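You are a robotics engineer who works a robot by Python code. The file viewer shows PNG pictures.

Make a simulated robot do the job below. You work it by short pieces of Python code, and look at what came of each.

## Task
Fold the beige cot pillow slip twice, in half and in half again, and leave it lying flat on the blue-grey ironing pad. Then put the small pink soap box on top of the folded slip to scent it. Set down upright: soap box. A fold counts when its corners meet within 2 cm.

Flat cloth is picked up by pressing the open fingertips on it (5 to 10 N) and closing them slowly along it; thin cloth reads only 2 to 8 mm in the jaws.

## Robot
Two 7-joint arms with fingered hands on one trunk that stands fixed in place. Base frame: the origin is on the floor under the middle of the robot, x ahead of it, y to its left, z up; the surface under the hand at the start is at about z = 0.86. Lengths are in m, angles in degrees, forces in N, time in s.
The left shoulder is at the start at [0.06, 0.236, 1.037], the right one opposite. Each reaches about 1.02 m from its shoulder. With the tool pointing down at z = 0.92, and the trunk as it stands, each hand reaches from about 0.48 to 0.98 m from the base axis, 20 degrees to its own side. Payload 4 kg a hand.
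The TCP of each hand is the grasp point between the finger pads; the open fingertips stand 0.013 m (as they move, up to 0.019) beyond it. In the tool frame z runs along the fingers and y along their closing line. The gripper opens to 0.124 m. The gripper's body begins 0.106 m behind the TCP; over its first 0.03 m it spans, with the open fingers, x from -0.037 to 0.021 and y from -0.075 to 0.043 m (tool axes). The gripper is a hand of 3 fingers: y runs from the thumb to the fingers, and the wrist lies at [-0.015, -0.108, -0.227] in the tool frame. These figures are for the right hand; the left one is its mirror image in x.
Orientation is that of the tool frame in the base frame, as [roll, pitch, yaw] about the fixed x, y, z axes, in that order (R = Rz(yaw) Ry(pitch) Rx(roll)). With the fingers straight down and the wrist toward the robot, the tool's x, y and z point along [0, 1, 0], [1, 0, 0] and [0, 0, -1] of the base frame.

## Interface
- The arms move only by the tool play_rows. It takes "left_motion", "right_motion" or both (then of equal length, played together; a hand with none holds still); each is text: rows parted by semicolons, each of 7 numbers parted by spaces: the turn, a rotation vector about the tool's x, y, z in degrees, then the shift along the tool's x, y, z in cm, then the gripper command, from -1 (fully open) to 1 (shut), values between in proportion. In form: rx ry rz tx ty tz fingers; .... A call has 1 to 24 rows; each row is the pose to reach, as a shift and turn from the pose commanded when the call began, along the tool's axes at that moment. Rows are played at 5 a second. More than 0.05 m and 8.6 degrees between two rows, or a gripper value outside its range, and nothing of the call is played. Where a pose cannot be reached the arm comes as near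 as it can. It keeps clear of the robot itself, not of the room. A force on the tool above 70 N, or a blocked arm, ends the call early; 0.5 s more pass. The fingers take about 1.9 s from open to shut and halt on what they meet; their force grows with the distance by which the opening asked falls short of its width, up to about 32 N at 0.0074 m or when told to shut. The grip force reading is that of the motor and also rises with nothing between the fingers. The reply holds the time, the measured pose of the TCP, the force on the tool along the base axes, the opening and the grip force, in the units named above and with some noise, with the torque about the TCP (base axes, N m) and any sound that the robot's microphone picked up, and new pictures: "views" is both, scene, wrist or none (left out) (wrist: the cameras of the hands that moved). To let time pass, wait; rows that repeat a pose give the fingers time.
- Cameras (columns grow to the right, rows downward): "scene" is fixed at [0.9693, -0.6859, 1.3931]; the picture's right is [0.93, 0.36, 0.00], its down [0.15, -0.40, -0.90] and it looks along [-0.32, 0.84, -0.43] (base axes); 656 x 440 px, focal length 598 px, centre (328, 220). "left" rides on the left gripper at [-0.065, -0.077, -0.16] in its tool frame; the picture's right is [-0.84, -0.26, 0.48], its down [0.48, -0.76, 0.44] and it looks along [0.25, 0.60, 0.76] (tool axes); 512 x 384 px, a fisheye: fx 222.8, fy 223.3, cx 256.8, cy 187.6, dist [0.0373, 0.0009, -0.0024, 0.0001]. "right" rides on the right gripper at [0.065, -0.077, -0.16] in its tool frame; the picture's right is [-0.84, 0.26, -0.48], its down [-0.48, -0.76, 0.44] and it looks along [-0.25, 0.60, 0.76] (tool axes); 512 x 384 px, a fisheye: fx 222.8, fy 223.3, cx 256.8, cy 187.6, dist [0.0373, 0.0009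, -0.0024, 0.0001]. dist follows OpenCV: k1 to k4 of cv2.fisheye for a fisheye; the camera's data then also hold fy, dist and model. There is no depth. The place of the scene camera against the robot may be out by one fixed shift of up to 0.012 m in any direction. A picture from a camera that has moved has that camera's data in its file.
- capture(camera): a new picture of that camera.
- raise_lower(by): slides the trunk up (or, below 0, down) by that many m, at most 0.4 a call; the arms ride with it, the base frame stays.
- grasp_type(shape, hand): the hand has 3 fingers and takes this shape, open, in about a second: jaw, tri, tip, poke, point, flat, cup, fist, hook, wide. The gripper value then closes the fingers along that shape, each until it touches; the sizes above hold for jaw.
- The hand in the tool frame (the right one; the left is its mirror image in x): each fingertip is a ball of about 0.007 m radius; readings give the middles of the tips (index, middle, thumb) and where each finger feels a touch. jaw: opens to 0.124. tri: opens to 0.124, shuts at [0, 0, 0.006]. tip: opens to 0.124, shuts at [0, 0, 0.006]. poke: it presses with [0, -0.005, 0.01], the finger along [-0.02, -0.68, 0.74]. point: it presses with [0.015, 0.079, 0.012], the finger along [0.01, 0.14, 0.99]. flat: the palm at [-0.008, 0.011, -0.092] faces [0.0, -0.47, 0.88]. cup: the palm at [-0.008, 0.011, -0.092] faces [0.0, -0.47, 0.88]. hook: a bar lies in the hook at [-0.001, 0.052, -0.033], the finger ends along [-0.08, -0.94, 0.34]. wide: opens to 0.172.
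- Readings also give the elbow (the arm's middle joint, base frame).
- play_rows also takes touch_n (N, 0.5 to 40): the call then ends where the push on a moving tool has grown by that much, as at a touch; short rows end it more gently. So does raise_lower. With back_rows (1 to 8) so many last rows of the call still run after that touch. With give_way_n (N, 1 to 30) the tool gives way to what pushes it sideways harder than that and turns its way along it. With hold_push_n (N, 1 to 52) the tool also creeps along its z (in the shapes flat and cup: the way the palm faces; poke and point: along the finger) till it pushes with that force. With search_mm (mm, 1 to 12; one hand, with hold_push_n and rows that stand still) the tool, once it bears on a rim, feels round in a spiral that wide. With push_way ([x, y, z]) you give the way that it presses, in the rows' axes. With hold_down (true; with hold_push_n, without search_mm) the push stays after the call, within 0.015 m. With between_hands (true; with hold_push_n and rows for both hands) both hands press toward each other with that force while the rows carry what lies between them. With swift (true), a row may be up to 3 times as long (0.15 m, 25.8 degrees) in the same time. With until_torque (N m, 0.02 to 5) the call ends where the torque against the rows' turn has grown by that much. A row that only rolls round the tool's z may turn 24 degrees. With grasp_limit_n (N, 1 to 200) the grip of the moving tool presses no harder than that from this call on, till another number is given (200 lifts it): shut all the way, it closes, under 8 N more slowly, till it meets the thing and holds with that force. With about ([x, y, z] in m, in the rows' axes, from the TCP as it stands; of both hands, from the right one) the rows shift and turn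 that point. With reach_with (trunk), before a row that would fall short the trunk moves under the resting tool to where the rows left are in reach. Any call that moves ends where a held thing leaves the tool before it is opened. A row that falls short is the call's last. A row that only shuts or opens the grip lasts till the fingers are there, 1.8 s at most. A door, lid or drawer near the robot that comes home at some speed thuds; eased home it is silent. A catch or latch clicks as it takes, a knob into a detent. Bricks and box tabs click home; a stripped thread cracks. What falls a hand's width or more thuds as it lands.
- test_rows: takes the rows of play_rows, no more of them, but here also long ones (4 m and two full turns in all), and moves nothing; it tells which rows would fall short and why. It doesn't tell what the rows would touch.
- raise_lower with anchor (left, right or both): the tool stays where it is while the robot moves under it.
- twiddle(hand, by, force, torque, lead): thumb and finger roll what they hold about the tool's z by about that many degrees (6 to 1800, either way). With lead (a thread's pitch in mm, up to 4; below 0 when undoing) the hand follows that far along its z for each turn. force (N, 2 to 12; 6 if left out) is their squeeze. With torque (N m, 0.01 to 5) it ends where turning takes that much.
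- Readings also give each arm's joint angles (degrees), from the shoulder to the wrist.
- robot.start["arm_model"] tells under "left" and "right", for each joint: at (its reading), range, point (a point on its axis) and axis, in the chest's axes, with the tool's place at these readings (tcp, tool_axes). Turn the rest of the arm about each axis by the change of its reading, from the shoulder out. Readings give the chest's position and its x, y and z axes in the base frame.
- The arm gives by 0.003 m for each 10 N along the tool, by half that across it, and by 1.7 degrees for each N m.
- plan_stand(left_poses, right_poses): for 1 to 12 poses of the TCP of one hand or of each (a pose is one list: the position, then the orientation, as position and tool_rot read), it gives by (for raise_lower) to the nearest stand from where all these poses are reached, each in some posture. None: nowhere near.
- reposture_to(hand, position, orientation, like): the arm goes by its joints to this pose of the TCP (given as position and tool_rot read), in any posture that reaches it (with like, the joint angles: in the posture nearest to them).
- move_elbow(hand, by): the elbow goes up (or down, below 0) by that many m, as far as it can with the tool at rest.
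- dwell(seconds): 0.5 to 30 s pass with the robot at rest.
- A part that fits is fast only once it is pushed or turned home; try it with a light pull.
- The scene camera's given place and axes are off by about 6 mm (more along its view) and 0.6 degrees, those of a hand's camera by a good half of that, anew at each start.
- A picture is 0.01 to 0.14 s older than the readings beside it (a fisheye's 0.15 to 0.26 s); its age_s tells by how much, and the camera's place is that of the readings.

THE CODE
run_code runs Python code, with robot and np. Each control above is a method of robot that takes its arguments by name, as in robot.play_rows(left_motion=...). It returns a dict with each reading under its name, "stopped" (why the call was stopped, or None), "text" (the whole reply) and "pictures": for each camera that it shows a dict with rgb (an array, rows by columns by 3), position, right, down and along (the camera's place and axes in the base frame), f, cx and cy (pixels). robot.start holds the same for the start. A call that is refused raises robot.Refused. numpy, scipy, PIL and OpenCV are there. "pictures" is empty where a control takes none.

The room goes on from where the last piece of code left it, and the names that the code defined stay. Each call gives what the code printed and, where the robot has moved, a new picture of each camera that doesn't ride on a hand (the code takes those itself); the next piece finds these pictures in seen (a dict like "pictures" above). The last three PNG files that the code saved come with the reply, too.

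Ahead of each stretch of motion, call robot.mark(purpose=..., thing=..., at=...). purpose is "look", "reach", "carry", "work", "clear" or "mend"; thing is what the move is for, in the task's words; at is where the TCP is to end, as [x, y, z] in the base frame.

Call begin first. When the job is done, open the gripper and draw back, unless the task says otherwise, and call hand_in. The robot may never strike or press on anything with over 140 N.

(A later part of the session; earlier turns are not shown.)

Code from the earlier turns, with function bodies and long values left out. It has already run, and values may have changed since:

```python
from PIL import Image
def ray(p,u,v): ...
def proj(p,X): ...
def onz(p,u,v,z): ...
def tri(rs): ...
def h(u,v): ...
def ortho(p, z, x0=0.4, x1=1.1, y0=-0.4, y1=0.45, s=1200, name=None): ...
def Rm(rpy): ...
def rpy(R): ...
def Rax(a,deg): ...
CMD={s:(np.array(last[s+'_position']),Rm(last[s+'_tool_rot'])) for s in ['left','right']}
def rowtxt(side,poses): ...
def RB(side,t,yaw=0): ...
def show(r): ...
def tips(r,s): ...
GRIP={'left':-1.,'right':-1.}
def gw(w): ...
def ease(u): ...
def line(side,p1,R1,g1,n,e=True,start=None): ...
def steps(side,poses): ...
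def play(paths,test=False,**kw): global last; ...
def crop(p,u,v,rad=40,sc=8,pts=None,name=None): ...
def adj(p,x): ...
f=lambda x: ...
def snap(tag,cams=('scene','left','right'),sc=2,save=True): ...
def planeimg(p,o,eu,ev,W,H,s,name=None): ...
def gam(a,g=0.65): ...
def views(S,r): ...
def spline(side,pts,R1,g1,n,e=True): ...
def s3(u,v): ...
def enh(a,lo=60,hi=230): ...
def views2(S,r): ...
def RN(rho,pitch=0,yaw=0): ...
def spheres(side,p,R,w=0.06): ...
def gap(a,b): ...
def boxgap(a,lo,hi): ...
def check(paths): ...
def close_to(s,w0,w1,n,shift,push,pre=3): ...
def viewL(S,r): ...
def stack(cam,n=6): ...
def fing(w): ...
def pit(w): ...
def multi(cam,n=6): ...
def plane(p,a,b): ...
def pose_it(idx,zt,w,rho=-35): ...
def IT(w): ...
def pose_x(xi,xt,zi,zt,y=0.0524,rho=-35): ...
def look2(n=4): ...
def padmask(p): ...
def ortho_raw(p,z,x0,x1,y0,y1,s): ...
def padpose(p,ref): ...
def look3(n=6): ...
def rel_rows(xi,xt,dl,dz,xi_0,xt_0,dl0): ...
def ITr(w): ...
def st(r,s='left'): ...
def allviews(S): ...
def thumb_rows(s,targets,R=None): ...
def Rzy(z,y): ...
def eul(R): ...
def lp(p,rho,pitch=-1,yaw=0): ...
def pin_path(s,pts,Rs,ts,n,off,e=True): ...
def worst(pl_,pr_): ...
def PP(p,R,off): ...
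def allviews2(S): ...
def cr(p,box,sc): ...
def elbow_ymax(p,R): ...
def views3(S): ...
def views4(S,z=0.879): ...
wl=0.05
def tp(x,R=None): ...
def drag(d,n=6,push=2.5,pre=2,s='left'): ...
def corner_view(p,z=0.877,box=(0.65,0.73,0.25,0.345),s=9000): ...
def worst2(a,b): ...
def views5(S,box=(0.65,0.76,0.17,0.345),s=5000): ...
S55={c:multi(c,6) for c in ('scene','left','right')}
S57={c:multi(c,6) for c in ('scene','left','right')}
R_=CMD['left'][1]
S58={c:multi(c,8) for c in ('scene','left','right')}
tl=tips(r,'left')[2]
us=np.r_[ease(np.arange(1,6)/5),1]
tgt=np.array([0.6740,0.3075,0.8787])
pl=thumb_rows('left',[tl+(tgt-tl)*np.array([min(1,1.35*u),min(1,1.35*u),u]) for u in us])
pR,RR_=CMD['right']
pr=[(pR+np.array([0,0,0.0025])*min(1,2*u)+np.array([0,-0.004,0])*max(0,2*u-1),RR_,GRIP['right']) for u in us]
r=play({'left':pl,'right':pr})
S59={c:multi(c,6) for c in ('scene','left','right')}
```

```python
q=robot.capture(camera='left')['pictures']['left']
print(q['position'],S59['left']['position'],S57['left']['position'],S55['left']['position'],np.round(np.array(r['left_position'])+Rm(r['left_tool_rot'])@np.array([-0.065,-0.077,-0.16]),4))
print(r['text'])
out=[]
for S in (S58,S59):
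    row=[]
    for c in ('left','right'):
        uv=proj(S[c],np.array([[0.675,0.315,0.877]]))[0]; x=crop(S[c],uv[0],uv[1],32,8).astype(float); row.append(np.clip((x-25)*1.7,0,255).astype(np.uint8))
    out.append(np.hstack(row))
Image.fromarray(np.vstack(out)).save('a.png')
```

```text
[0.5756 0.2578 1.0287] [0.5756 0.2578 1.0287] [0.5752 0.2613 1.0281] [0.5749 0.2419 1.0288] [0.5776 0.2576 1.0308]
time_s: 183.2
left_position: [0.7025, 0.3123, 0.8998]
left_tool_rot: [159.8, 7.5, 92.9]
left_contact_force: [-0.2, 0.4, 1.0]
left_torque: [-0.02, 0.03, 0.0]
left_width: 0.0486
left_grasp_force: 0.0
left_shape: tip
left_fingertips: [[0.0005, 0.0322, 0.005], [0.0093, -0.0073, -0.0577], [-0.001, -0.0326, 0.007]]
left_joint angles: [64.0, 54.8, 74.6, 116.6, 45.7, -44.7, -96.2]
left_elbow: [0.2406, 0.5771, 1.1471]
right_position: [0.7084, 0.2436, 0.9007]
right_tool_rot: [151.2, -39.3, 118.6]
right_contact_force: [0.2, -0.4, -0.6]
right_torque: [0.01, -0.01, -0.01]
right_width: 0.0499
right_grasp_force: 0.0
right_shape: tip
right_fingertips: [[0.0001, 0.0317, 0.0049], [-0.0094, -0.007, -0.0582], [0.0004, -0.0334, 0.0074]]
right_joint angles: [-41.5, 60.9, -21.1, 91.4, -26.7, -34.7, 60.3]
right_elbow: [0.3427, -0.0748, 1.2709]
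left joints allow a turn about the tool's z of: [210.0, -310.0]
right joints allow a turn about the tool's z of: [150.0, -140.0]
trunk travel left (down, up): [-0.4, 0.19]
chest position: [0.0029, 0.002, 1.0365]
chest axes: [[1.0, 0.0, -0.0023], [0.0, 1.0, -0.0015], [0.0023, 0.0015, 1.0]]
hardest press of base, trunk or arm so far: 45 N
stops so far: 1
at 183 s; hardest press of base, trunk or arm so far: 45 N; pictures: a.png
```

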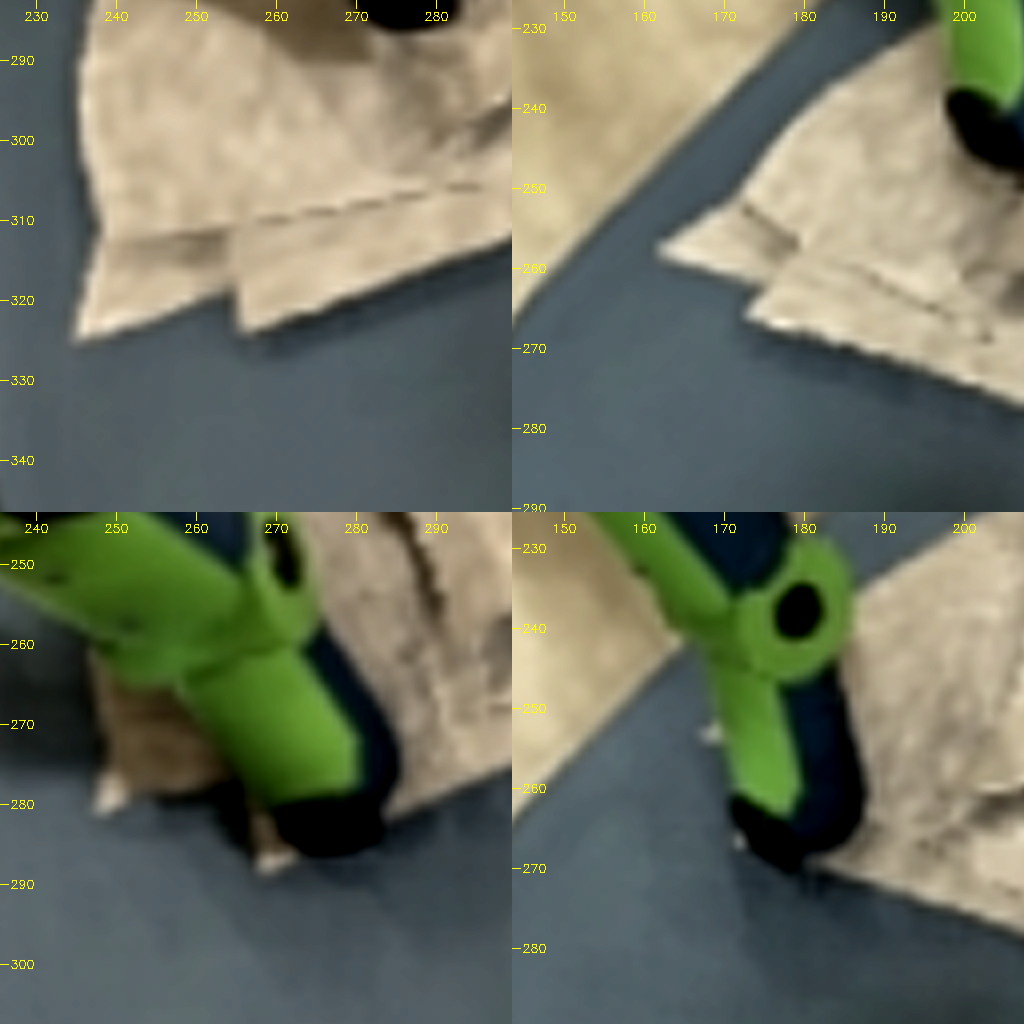

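```python
pL,RL=CMD['left']; us=ease(np.arange(1,7)/6)
pl=[(pL+np.array([0.001,0.016,0.0003])*u,RL,GRIP['left']) for u in us]
r=play({'left':pl}); st(r); st(r,'right')
S60={c:multi(c,6) for c in ('scene','left','right')}; views5(S60,box=(0.65,0.76,0.18,0.355))
```

```text
left idx [0.7349 0.3306 0.9042] thb [0.676  0.3234 0.8812] w 0.0477 F [0.5, -0.6, 1.8] tq [-0.05, 0.03, 0.01] grip 0.1 touch None | None
  pos [0.7031, 0.3277, 0.8979] [159.8, 7.5, 92.9] cmd [0.703  0.3282 0.8965]
right idx [0.7381 0.252  0.9094] thb [0.6789 0.2441 0.8835] w 0.0501 F [0.1, 0.1, -1.0] tq [0.01, 0.02, -0.02] grip 0.2 touch None | None
  pos [0.7084, 0.2436, 0.9008] [151.1, -39.3, 118.7] cmd [0.7095 0.2444 0.8984]
at 185 s; hardest press of base, trunk or arm so far: 45 N; pictures: scene, a.png, o.png
```

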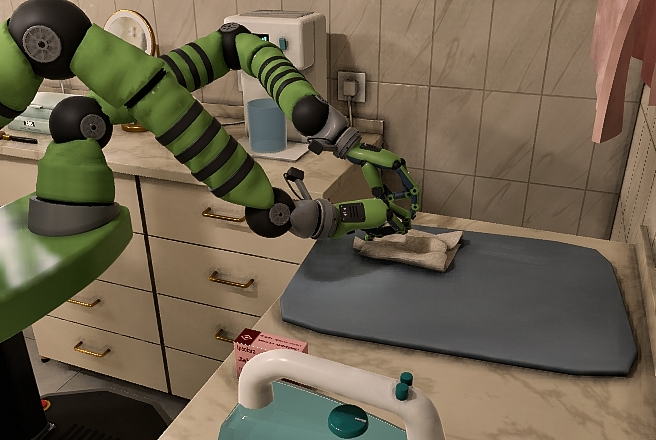

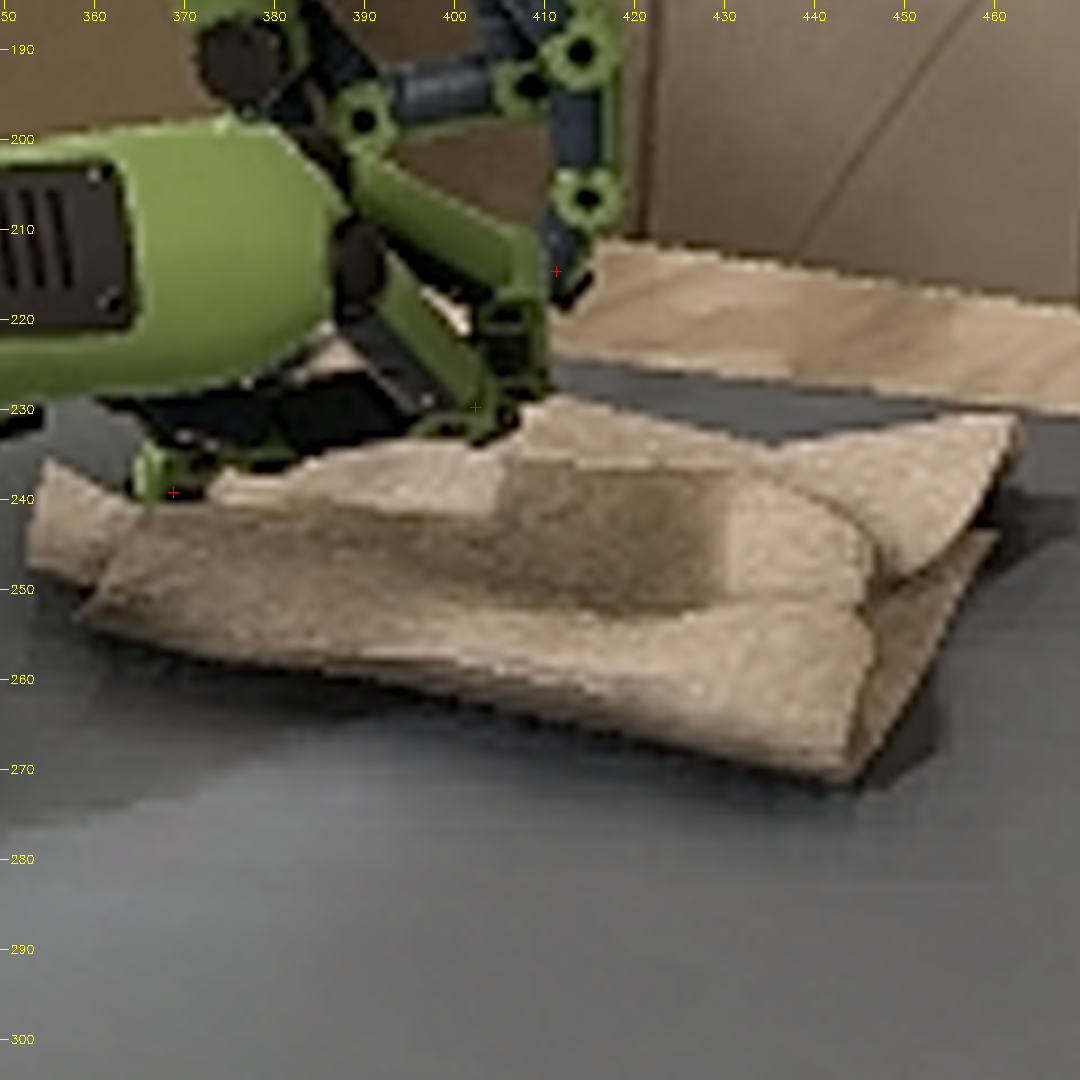

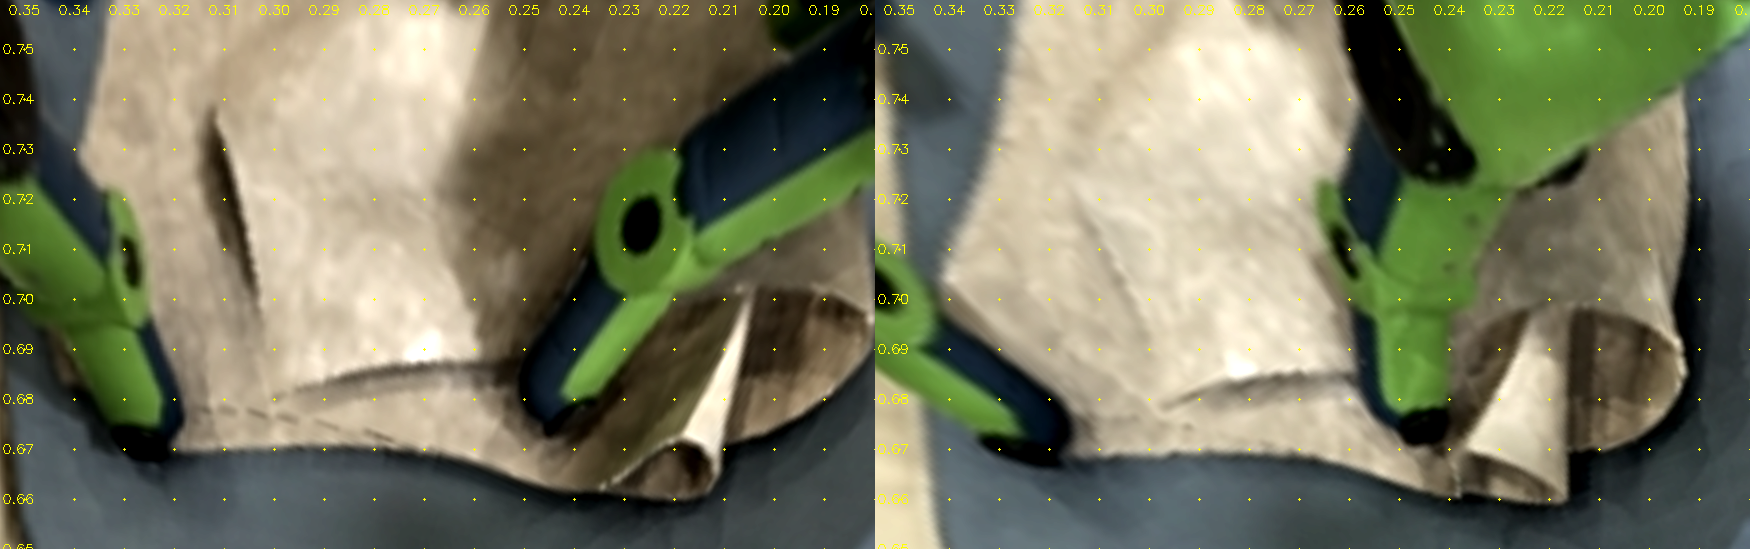

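```python
CMD['left']=(np.array(r['left_position']),Rm(r['left_tool_rot']))
R_=CMD['left'][1]
pl=spline('left',[tp((0.676,0.3235,0.889),R_),tp((0.683,0.311,0.900),R_),tp((0.693,0.292,0.896),R_)],R_,gw(wl),7)
pR,RR_=CMD['right']
pr=[(pR+np.array([-0.001*a,0.008*a,-0.0023*b]),RR_,GRIP['right']) for a,b in [(0.2,0),(0.6,0),(0.9,0),(1,0.3),(1,0.8),(1,1),(1,1)]]
check({'left':pl,'right':pr})
robot.mark(purpose='mend',thing='beige cot pillow slip',at=[float(x) for x in pl[-1][0]])
r=play({'left':pl,'right':pr}); st(r); st(r,'right')
S61={c:multi(c,8) for c in ('scene','left','right')}; views5(S61,box=(0.65,0.76,0.185,0.36))
```

```text
hands [0.06  0.055 0.048 0.041 0.034 0.028 0.026]
left {'soap': np.float64(0.357), 'iron': np.float64(0.419), 'handle': np.float64(0.448)} top(body) 0.03
right {'soap': np.float64(0.147), 'iron': np.float64(0.213), 'handle': np.float64(0.247)} top(body) 0.017
left idx [0.7535 0.2981 0.9206] thb [0.6939 0.2903 0.8966] w 0.0485 F [0.5, 0.2, 0.0] tq [-0.01, -0.03, -0.01] grip 0.0 touch None | None
  pos [0.7217, 0.2952, 0.9143] [159.8, 7.5, 92.9] cmd [0.7213 0.295  0.9142]
right idx [0.7376 0.2598 0.9069] thb [0.6776 0.2521 0.8815] w 0.0499 F [0.2, -0.9, 1.8] tq [0.0, 0.02, 0.01] grip 0.1 touch None | None
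  pos [0.7079, 0.2514, 0.8983] [151.1, -39.3, 118.7] cmd [0.7085 0.2524 0.8961]
at 187 s; hardest press of base, trunk or arm so far: 45 N; pictures: scene, a.png, o.png
```

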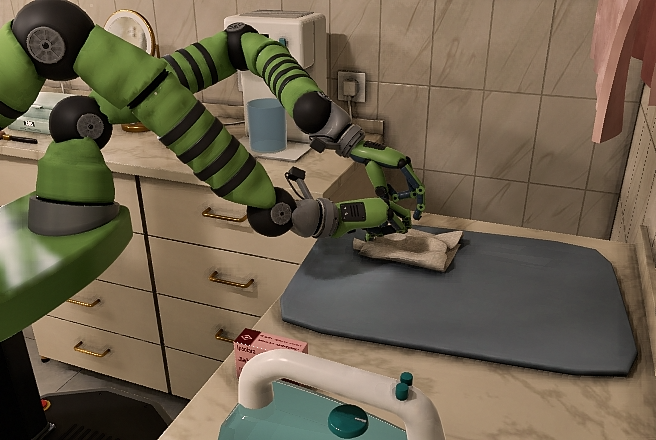

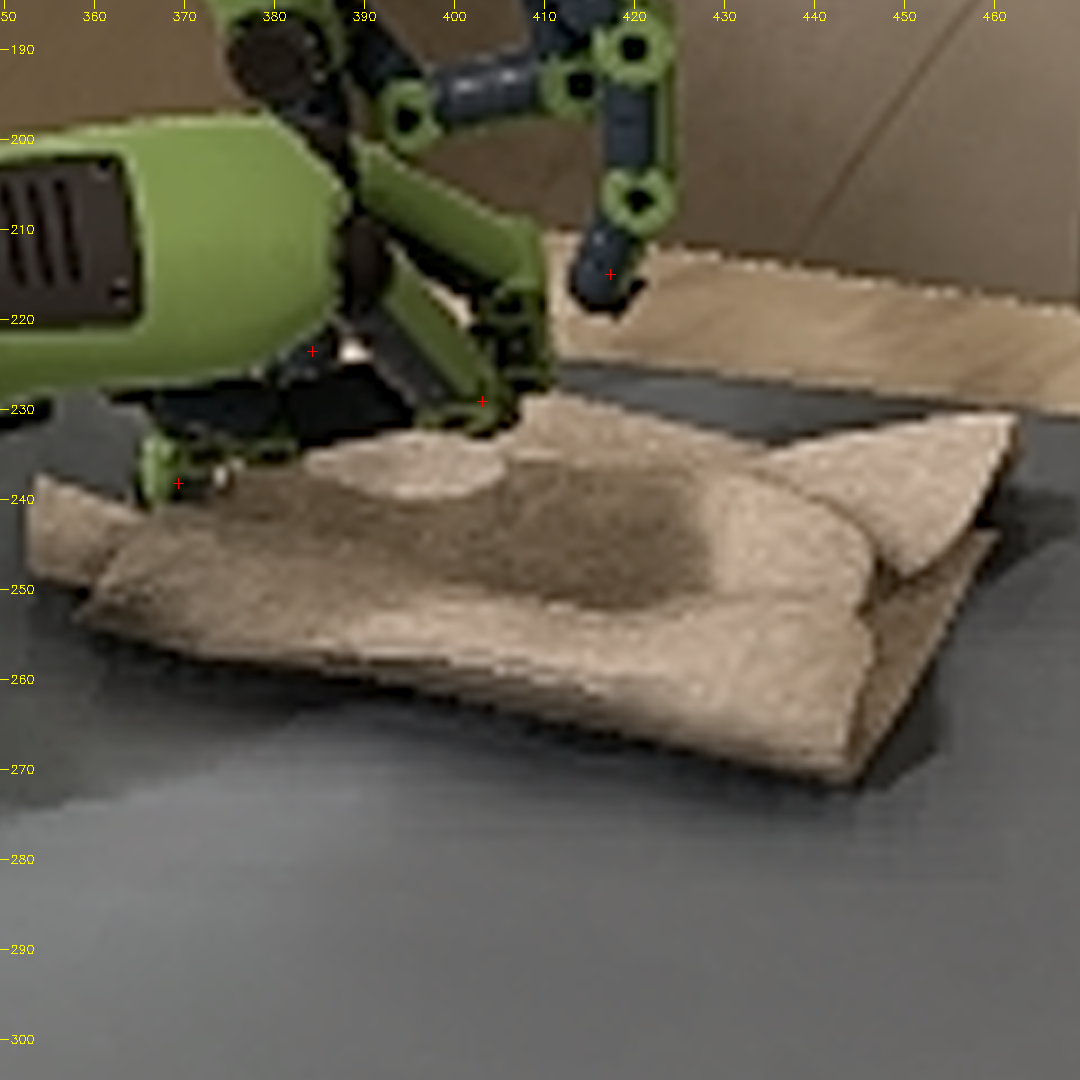

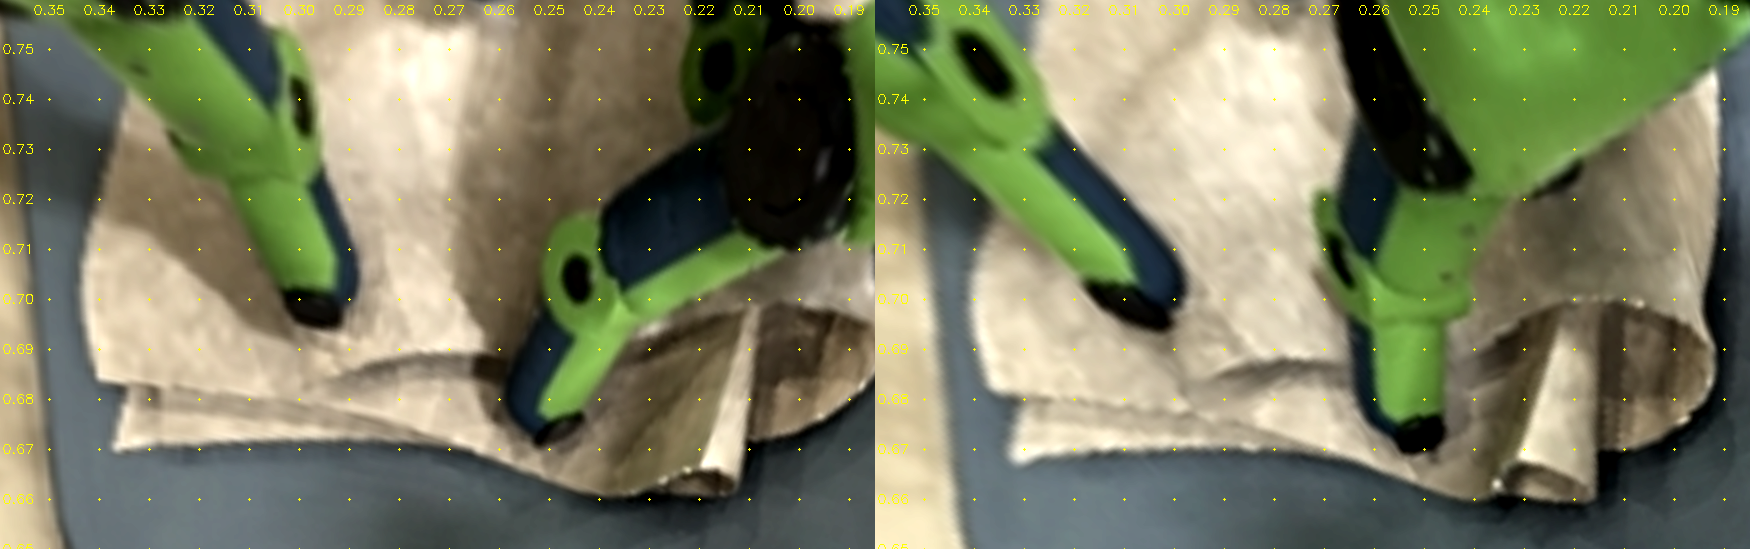

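```python
CMD['left']=(np.array(r['left_position']),Rm(r['left_tool_rot']))
tl=tips(r,'left')[2]; us=np.r_[ease(np.arange(1,5)/4),1,1]
pl=thumb_rows('left',[tl+(np.array([0.6950,0.2885,0.8812])-tl)*u for u in us])
robot.mark(purpose='work',thing='beige cot pillow slip',at=[float(x) for x in pl[-1][0]+[-0.008,0.031,0]])
r=play({'left':pl}); st(r)
F=r['left_contact_force'][2]; dz=float(np.clip((F-2.2)*0.0005,-0.0015,0.001))
pL,RL=CMD['left']; pR,RR_=CMD['right']; us=np.r_[0,ease(np.arange(1,8)/7)]
pl=[(pL+np.array([-0.008,0.031,0])*u+[0,0,dz],RL,GRIP['left']) for u in us]
pr=[(pR+np.array([0,-0.003,0])*u,RR_,GRIP['right']) for u in us]
r=play({'left':pl,'right':pr}); st(r); st(r,'right'); print(r['left_elbow'])
S62={c:multi(c,8) for c in ('scene','left','right')}; views5(S62,box=(0.65,0.76,0.185,0.36))
```

```text
left idx [0.7536 0.2953 0.9051] thb [0.693  0.2877 0.8811] w 0.0495 F [0.0, 0.5, 3.8] tq [0.02, 0.1, -0.02] grip 0.0 touch None | None
  pos [0.7218, 0.2923, 0.8989] [159.9, 7.7, 92.9] cmd [0.7228 0.2934 0.8989]
left idx [0.7467 0.3267 0.9055] thb [0.6877 0.3198 0.8824] w 0.0486 F [-0.6, -0.4, 1.5] tq [-0.01, 0.03, 0.0] grip 0.1 touch None | None
  pos [0.7149, 0.3237, 0.8992] [159.8, 7.6, 92.9] cmd [0.7148 0.3244 0.8997]
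right idx [0.7375 0.257  0.9074] thb [0.6782 0.2489 0.8817] w 0.0491 F [0.7, 0.9, 1.9] tq [0.0, 0.06, -0.01] grip 0.0 touch None | None
  pos [0.7077, 0.2486, 0.8988] [151.1, -39.3, 118.6] cmd [0.7085 0.2494 0.8961]
[0.2422, 0.5732, 1.1519]
at 191 s; hardest press of base, trunk or arm so far: 45 N; pictures: scene, a.png, o.png
```

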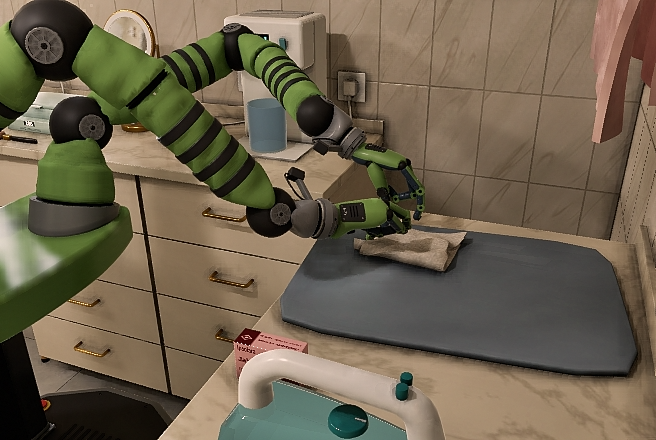

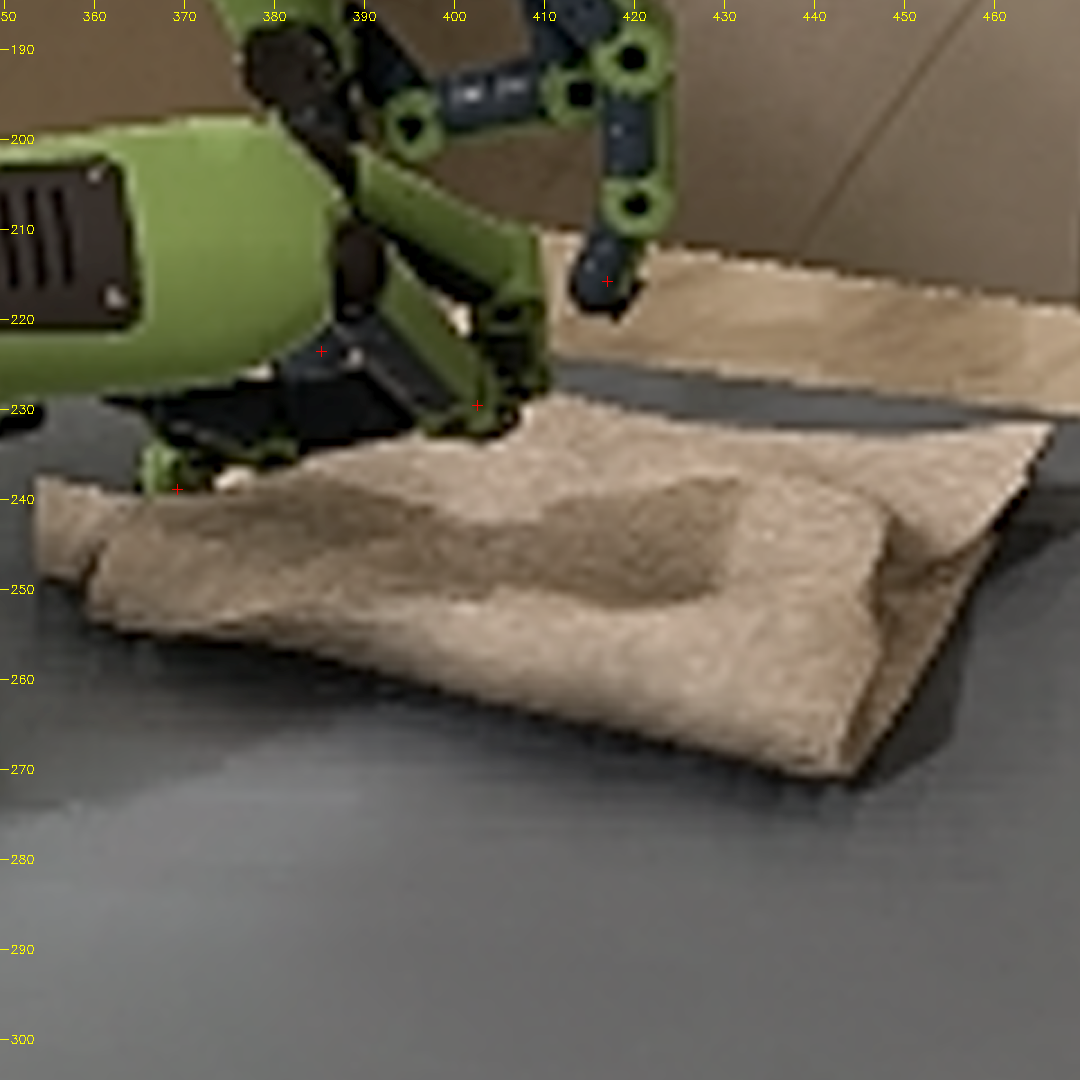

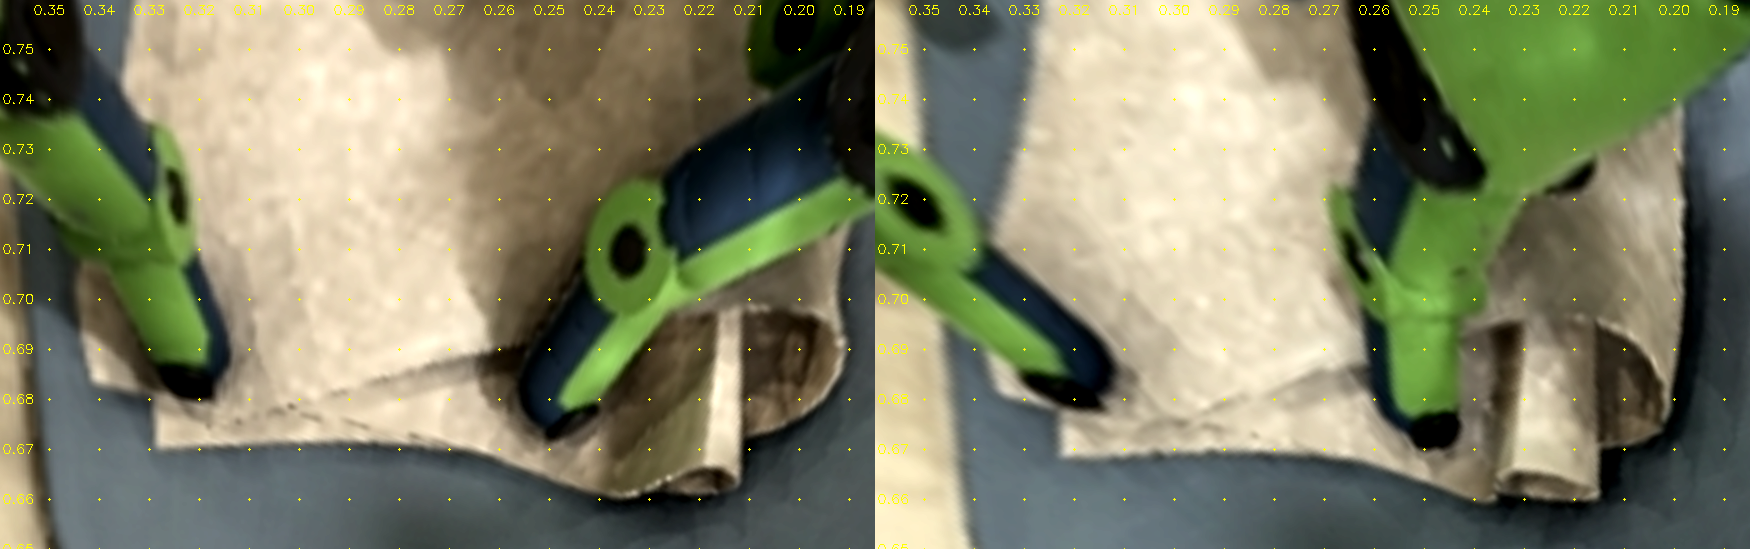

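```python
import inspect
allviews2(S62)
```

```text
at 191 s; hardest press of base, trunk or arm so far: 45 N; pictures: a.png, b.png, c.png
```

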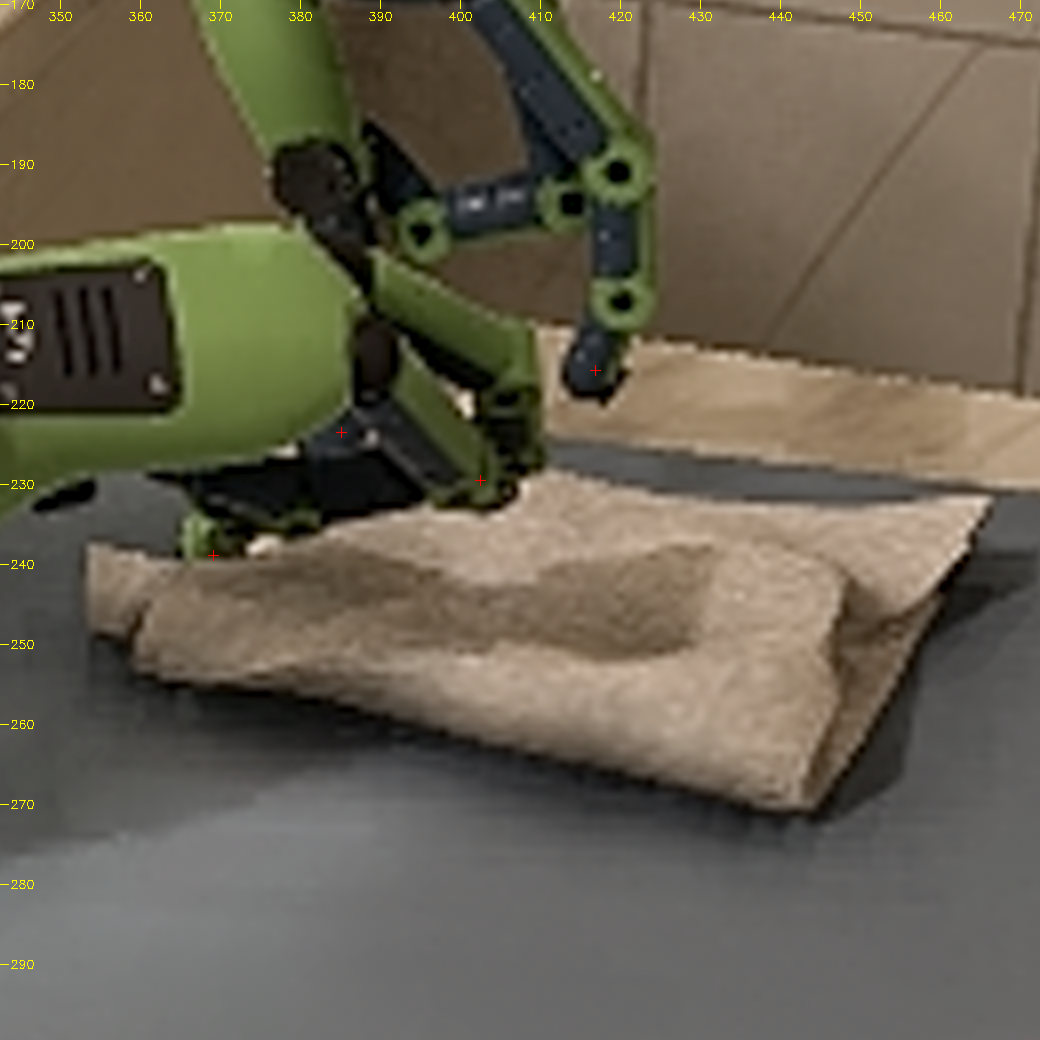

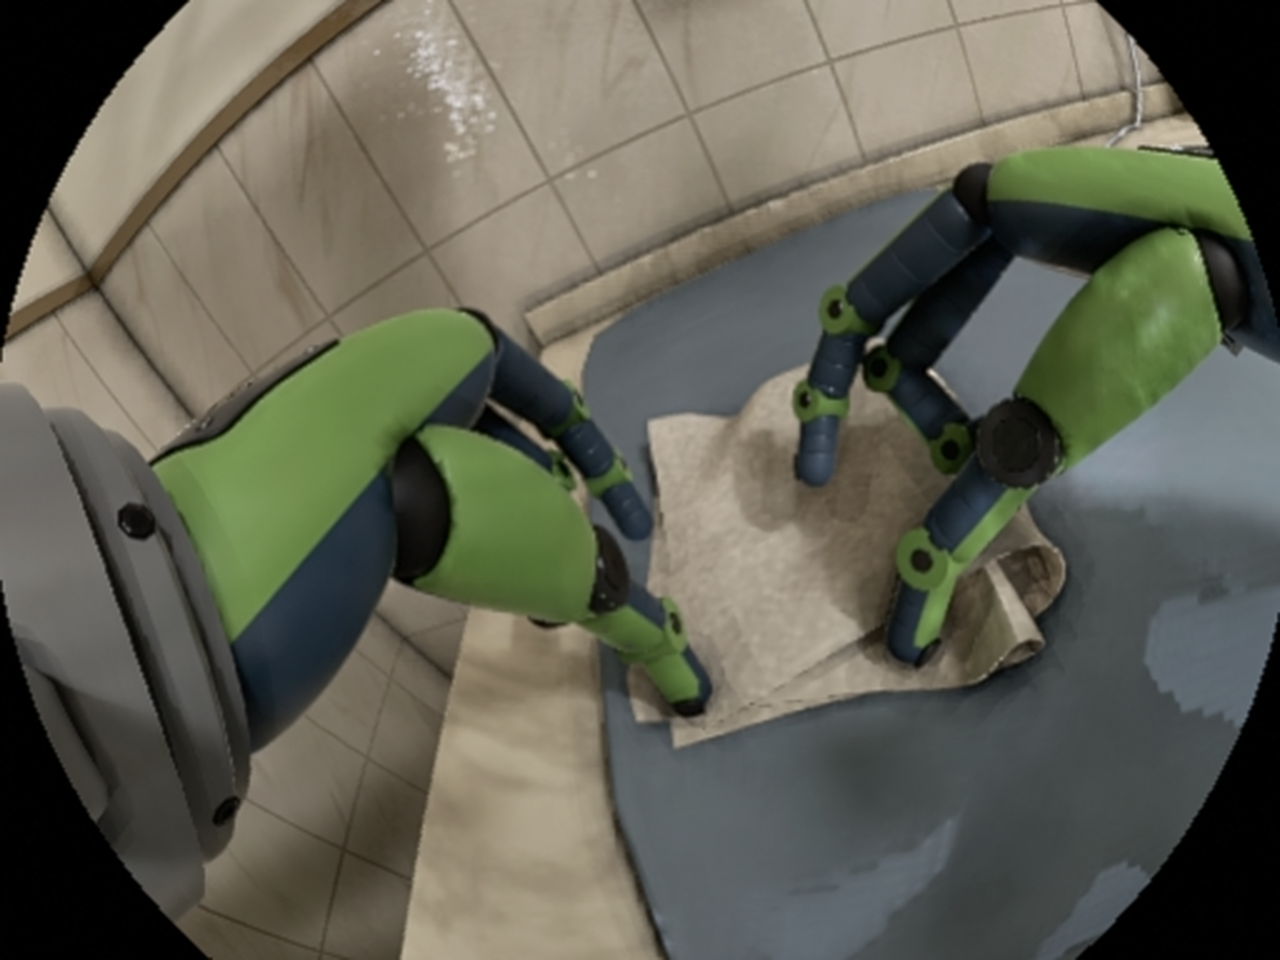

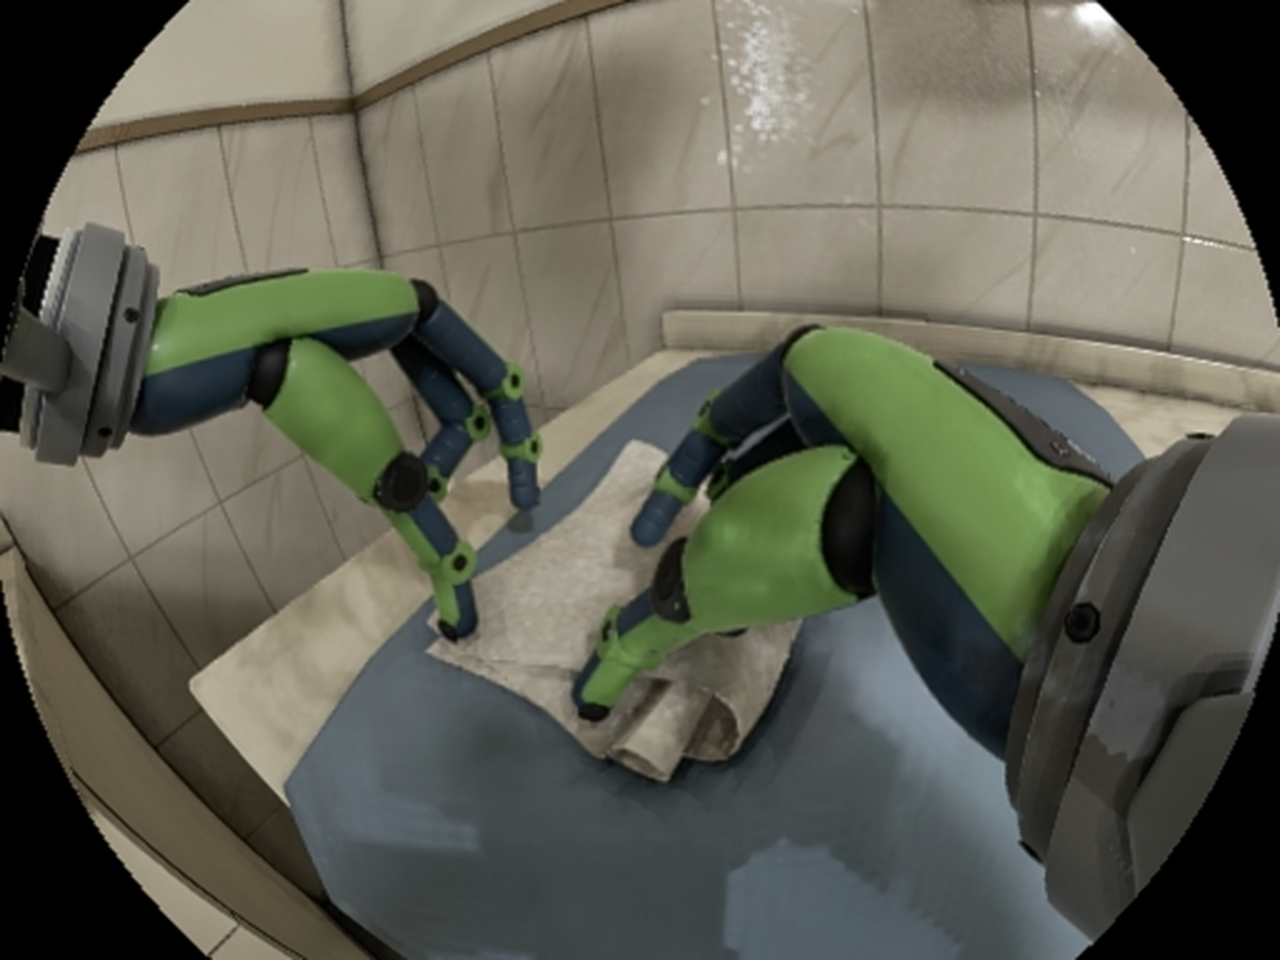

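```python
for s in ['left','right']: CMD[s]=(np.array(r[s+'_position']),Rm(r[s+'_tool_rot']))
P={s:line(s,CMD[s][0]+np.array([0,0,0.022]),CMD[s][1],GRIP[s],4) for s in ['left','right']}
check(P)
robot.mark(purpose='clear',thing='pillow slip',at=list(map(float,P['left'][-1][0])))
r=play(P)
st(r,'left');st(r,'right')
S63={c:multi(c) for c in ['scene','left','right']}
views5(S63,box=(0.65,0.72,0.29,0.36),s=9000)
Image.fromarray(gam(S63['left']['rgb'],0.85)).resize((1280,960),Image.LANCZOS).save('b.png')
```

```text
hands [0.054 0.054 0.054 0.054]
left {'soap': np.float64(0.381), 'iron': np.float64(0.446), 'handle': np.float64(0.478)} top(body) 0.032
right {'soap': np.float64(0.151), 'iron': np.float64(0.217), 'handle': np.float64(0.25)} top(body) 0.023
left idx [0.7461 0.3278 0.9267] thb [0.6856 0.3192 0.9024] w 0.0491 F [-0.2, -0.3, 0.1] tq [-0.02, -0.02, -0.01] grip 0.1 touch None | None
  pos [0.7143, 0.3248, 0.9203] [159.7, 7.4, 93.0] cmd [0.7149 0.3237 0.9212]
right idx [0.7386 0.2573 0.9281] thb [0.6793 0.2492 0.9025] w 0.0495 F [0.2, -0.2, -0.1] tq [-0.01, 0.01, 0.01] grip 0.1 touch None | None
  pos [0.7088, 0.2489, 0.9195] [151.2, -39.3, 118.6] cmd [0.7077 0.2486 0.9208]
at 192 s; hardest press of base, trunk or arm so far: 45 N; pictures: scene, a.png, o.png, b.png
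```

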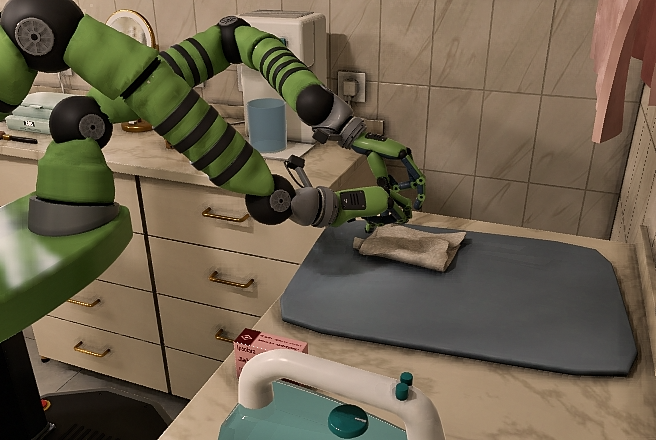

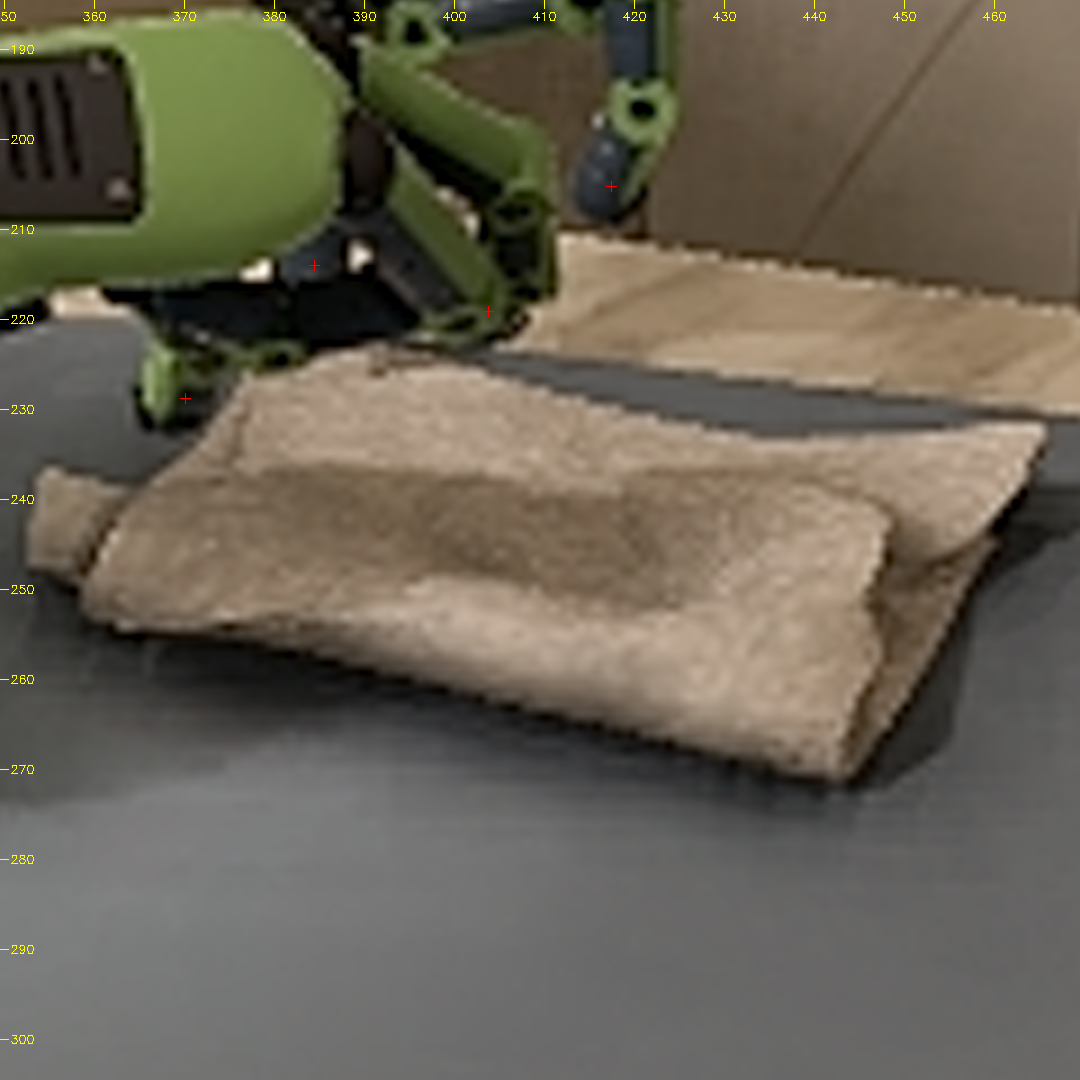

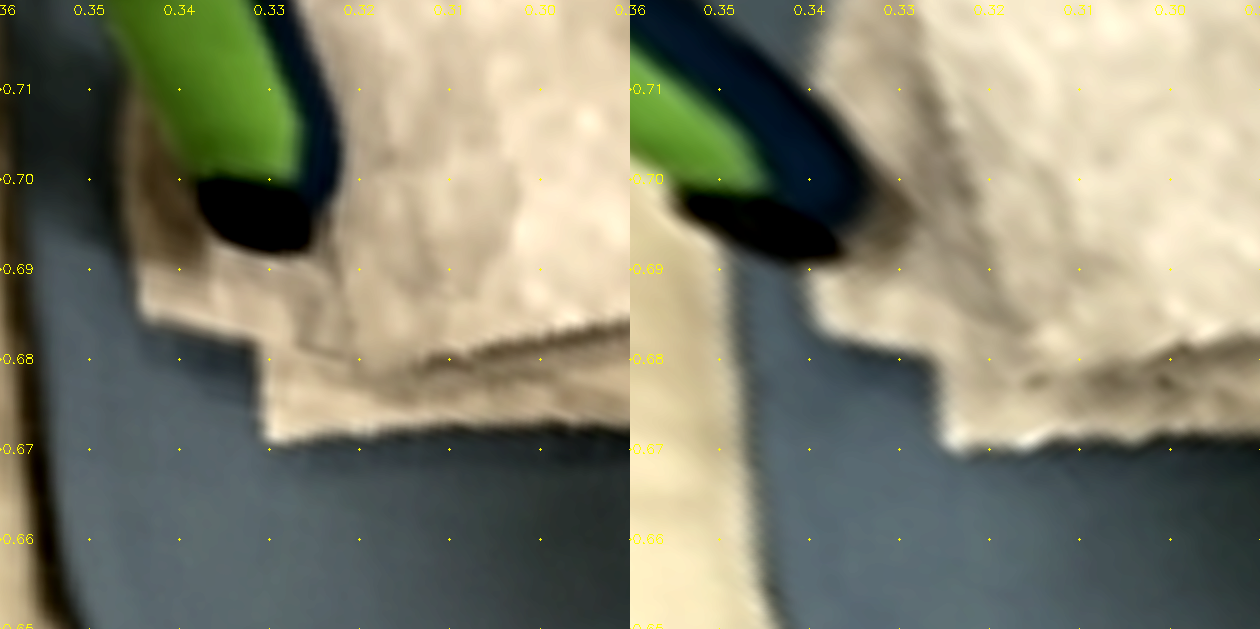

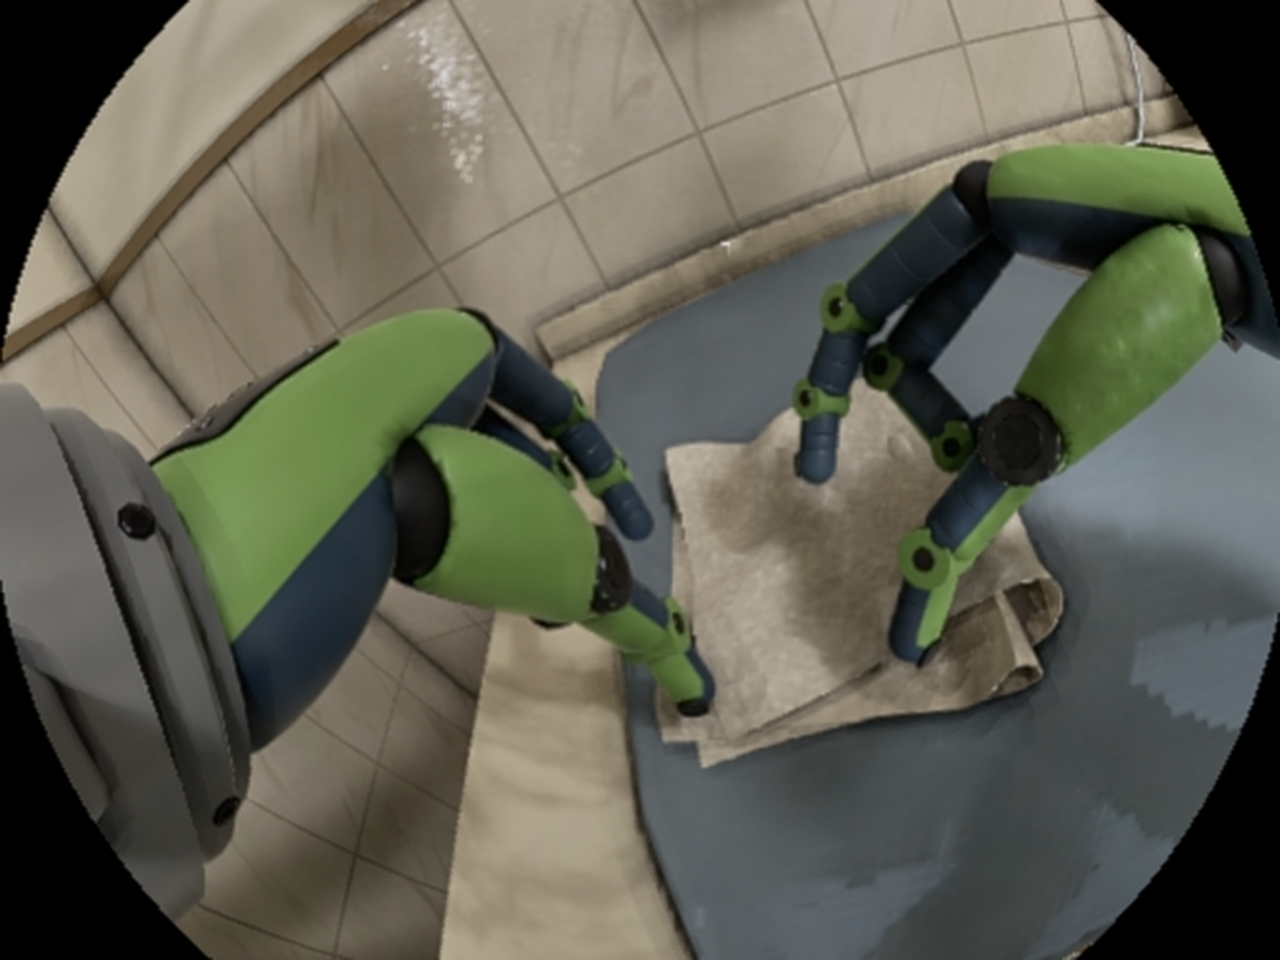

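```python
box=(0.655,0.715,0.295,0.355)
ims=[corner_view(S['left'],0.877,box,8000) for S in (S59,S60,S61,S62)]
L63=multi('left',16); R63=multi('right',16)
ims+= [corner_view(L63,0.877,box,8000),corner_view(R63,0.877,box,8000)]
Image.fromarray(np.vstack([np.hstack(ims[:3]),np.hstack(ims[3:])])).save('o.png')
a=ortho(L63,0.879,0.64,0.88,0.13,0.38,3400); b=ortho(R63,0.879,0.64,0.88,0.13,0.38,3400)
Image.fromarray(gam(np.hstack([a,b]),0.8)).save('a.png')
c=crop(L63,280,293,22,22); c=np.clip((c.astype(float)-70)*2,0,255).astype(np.uint8); Image.fromarray(c).save('b.png')
```

```text
at 192 s; hardest press of base, trunk or arm so far: 45 N; pictures: o.png, a.png, b.png
```

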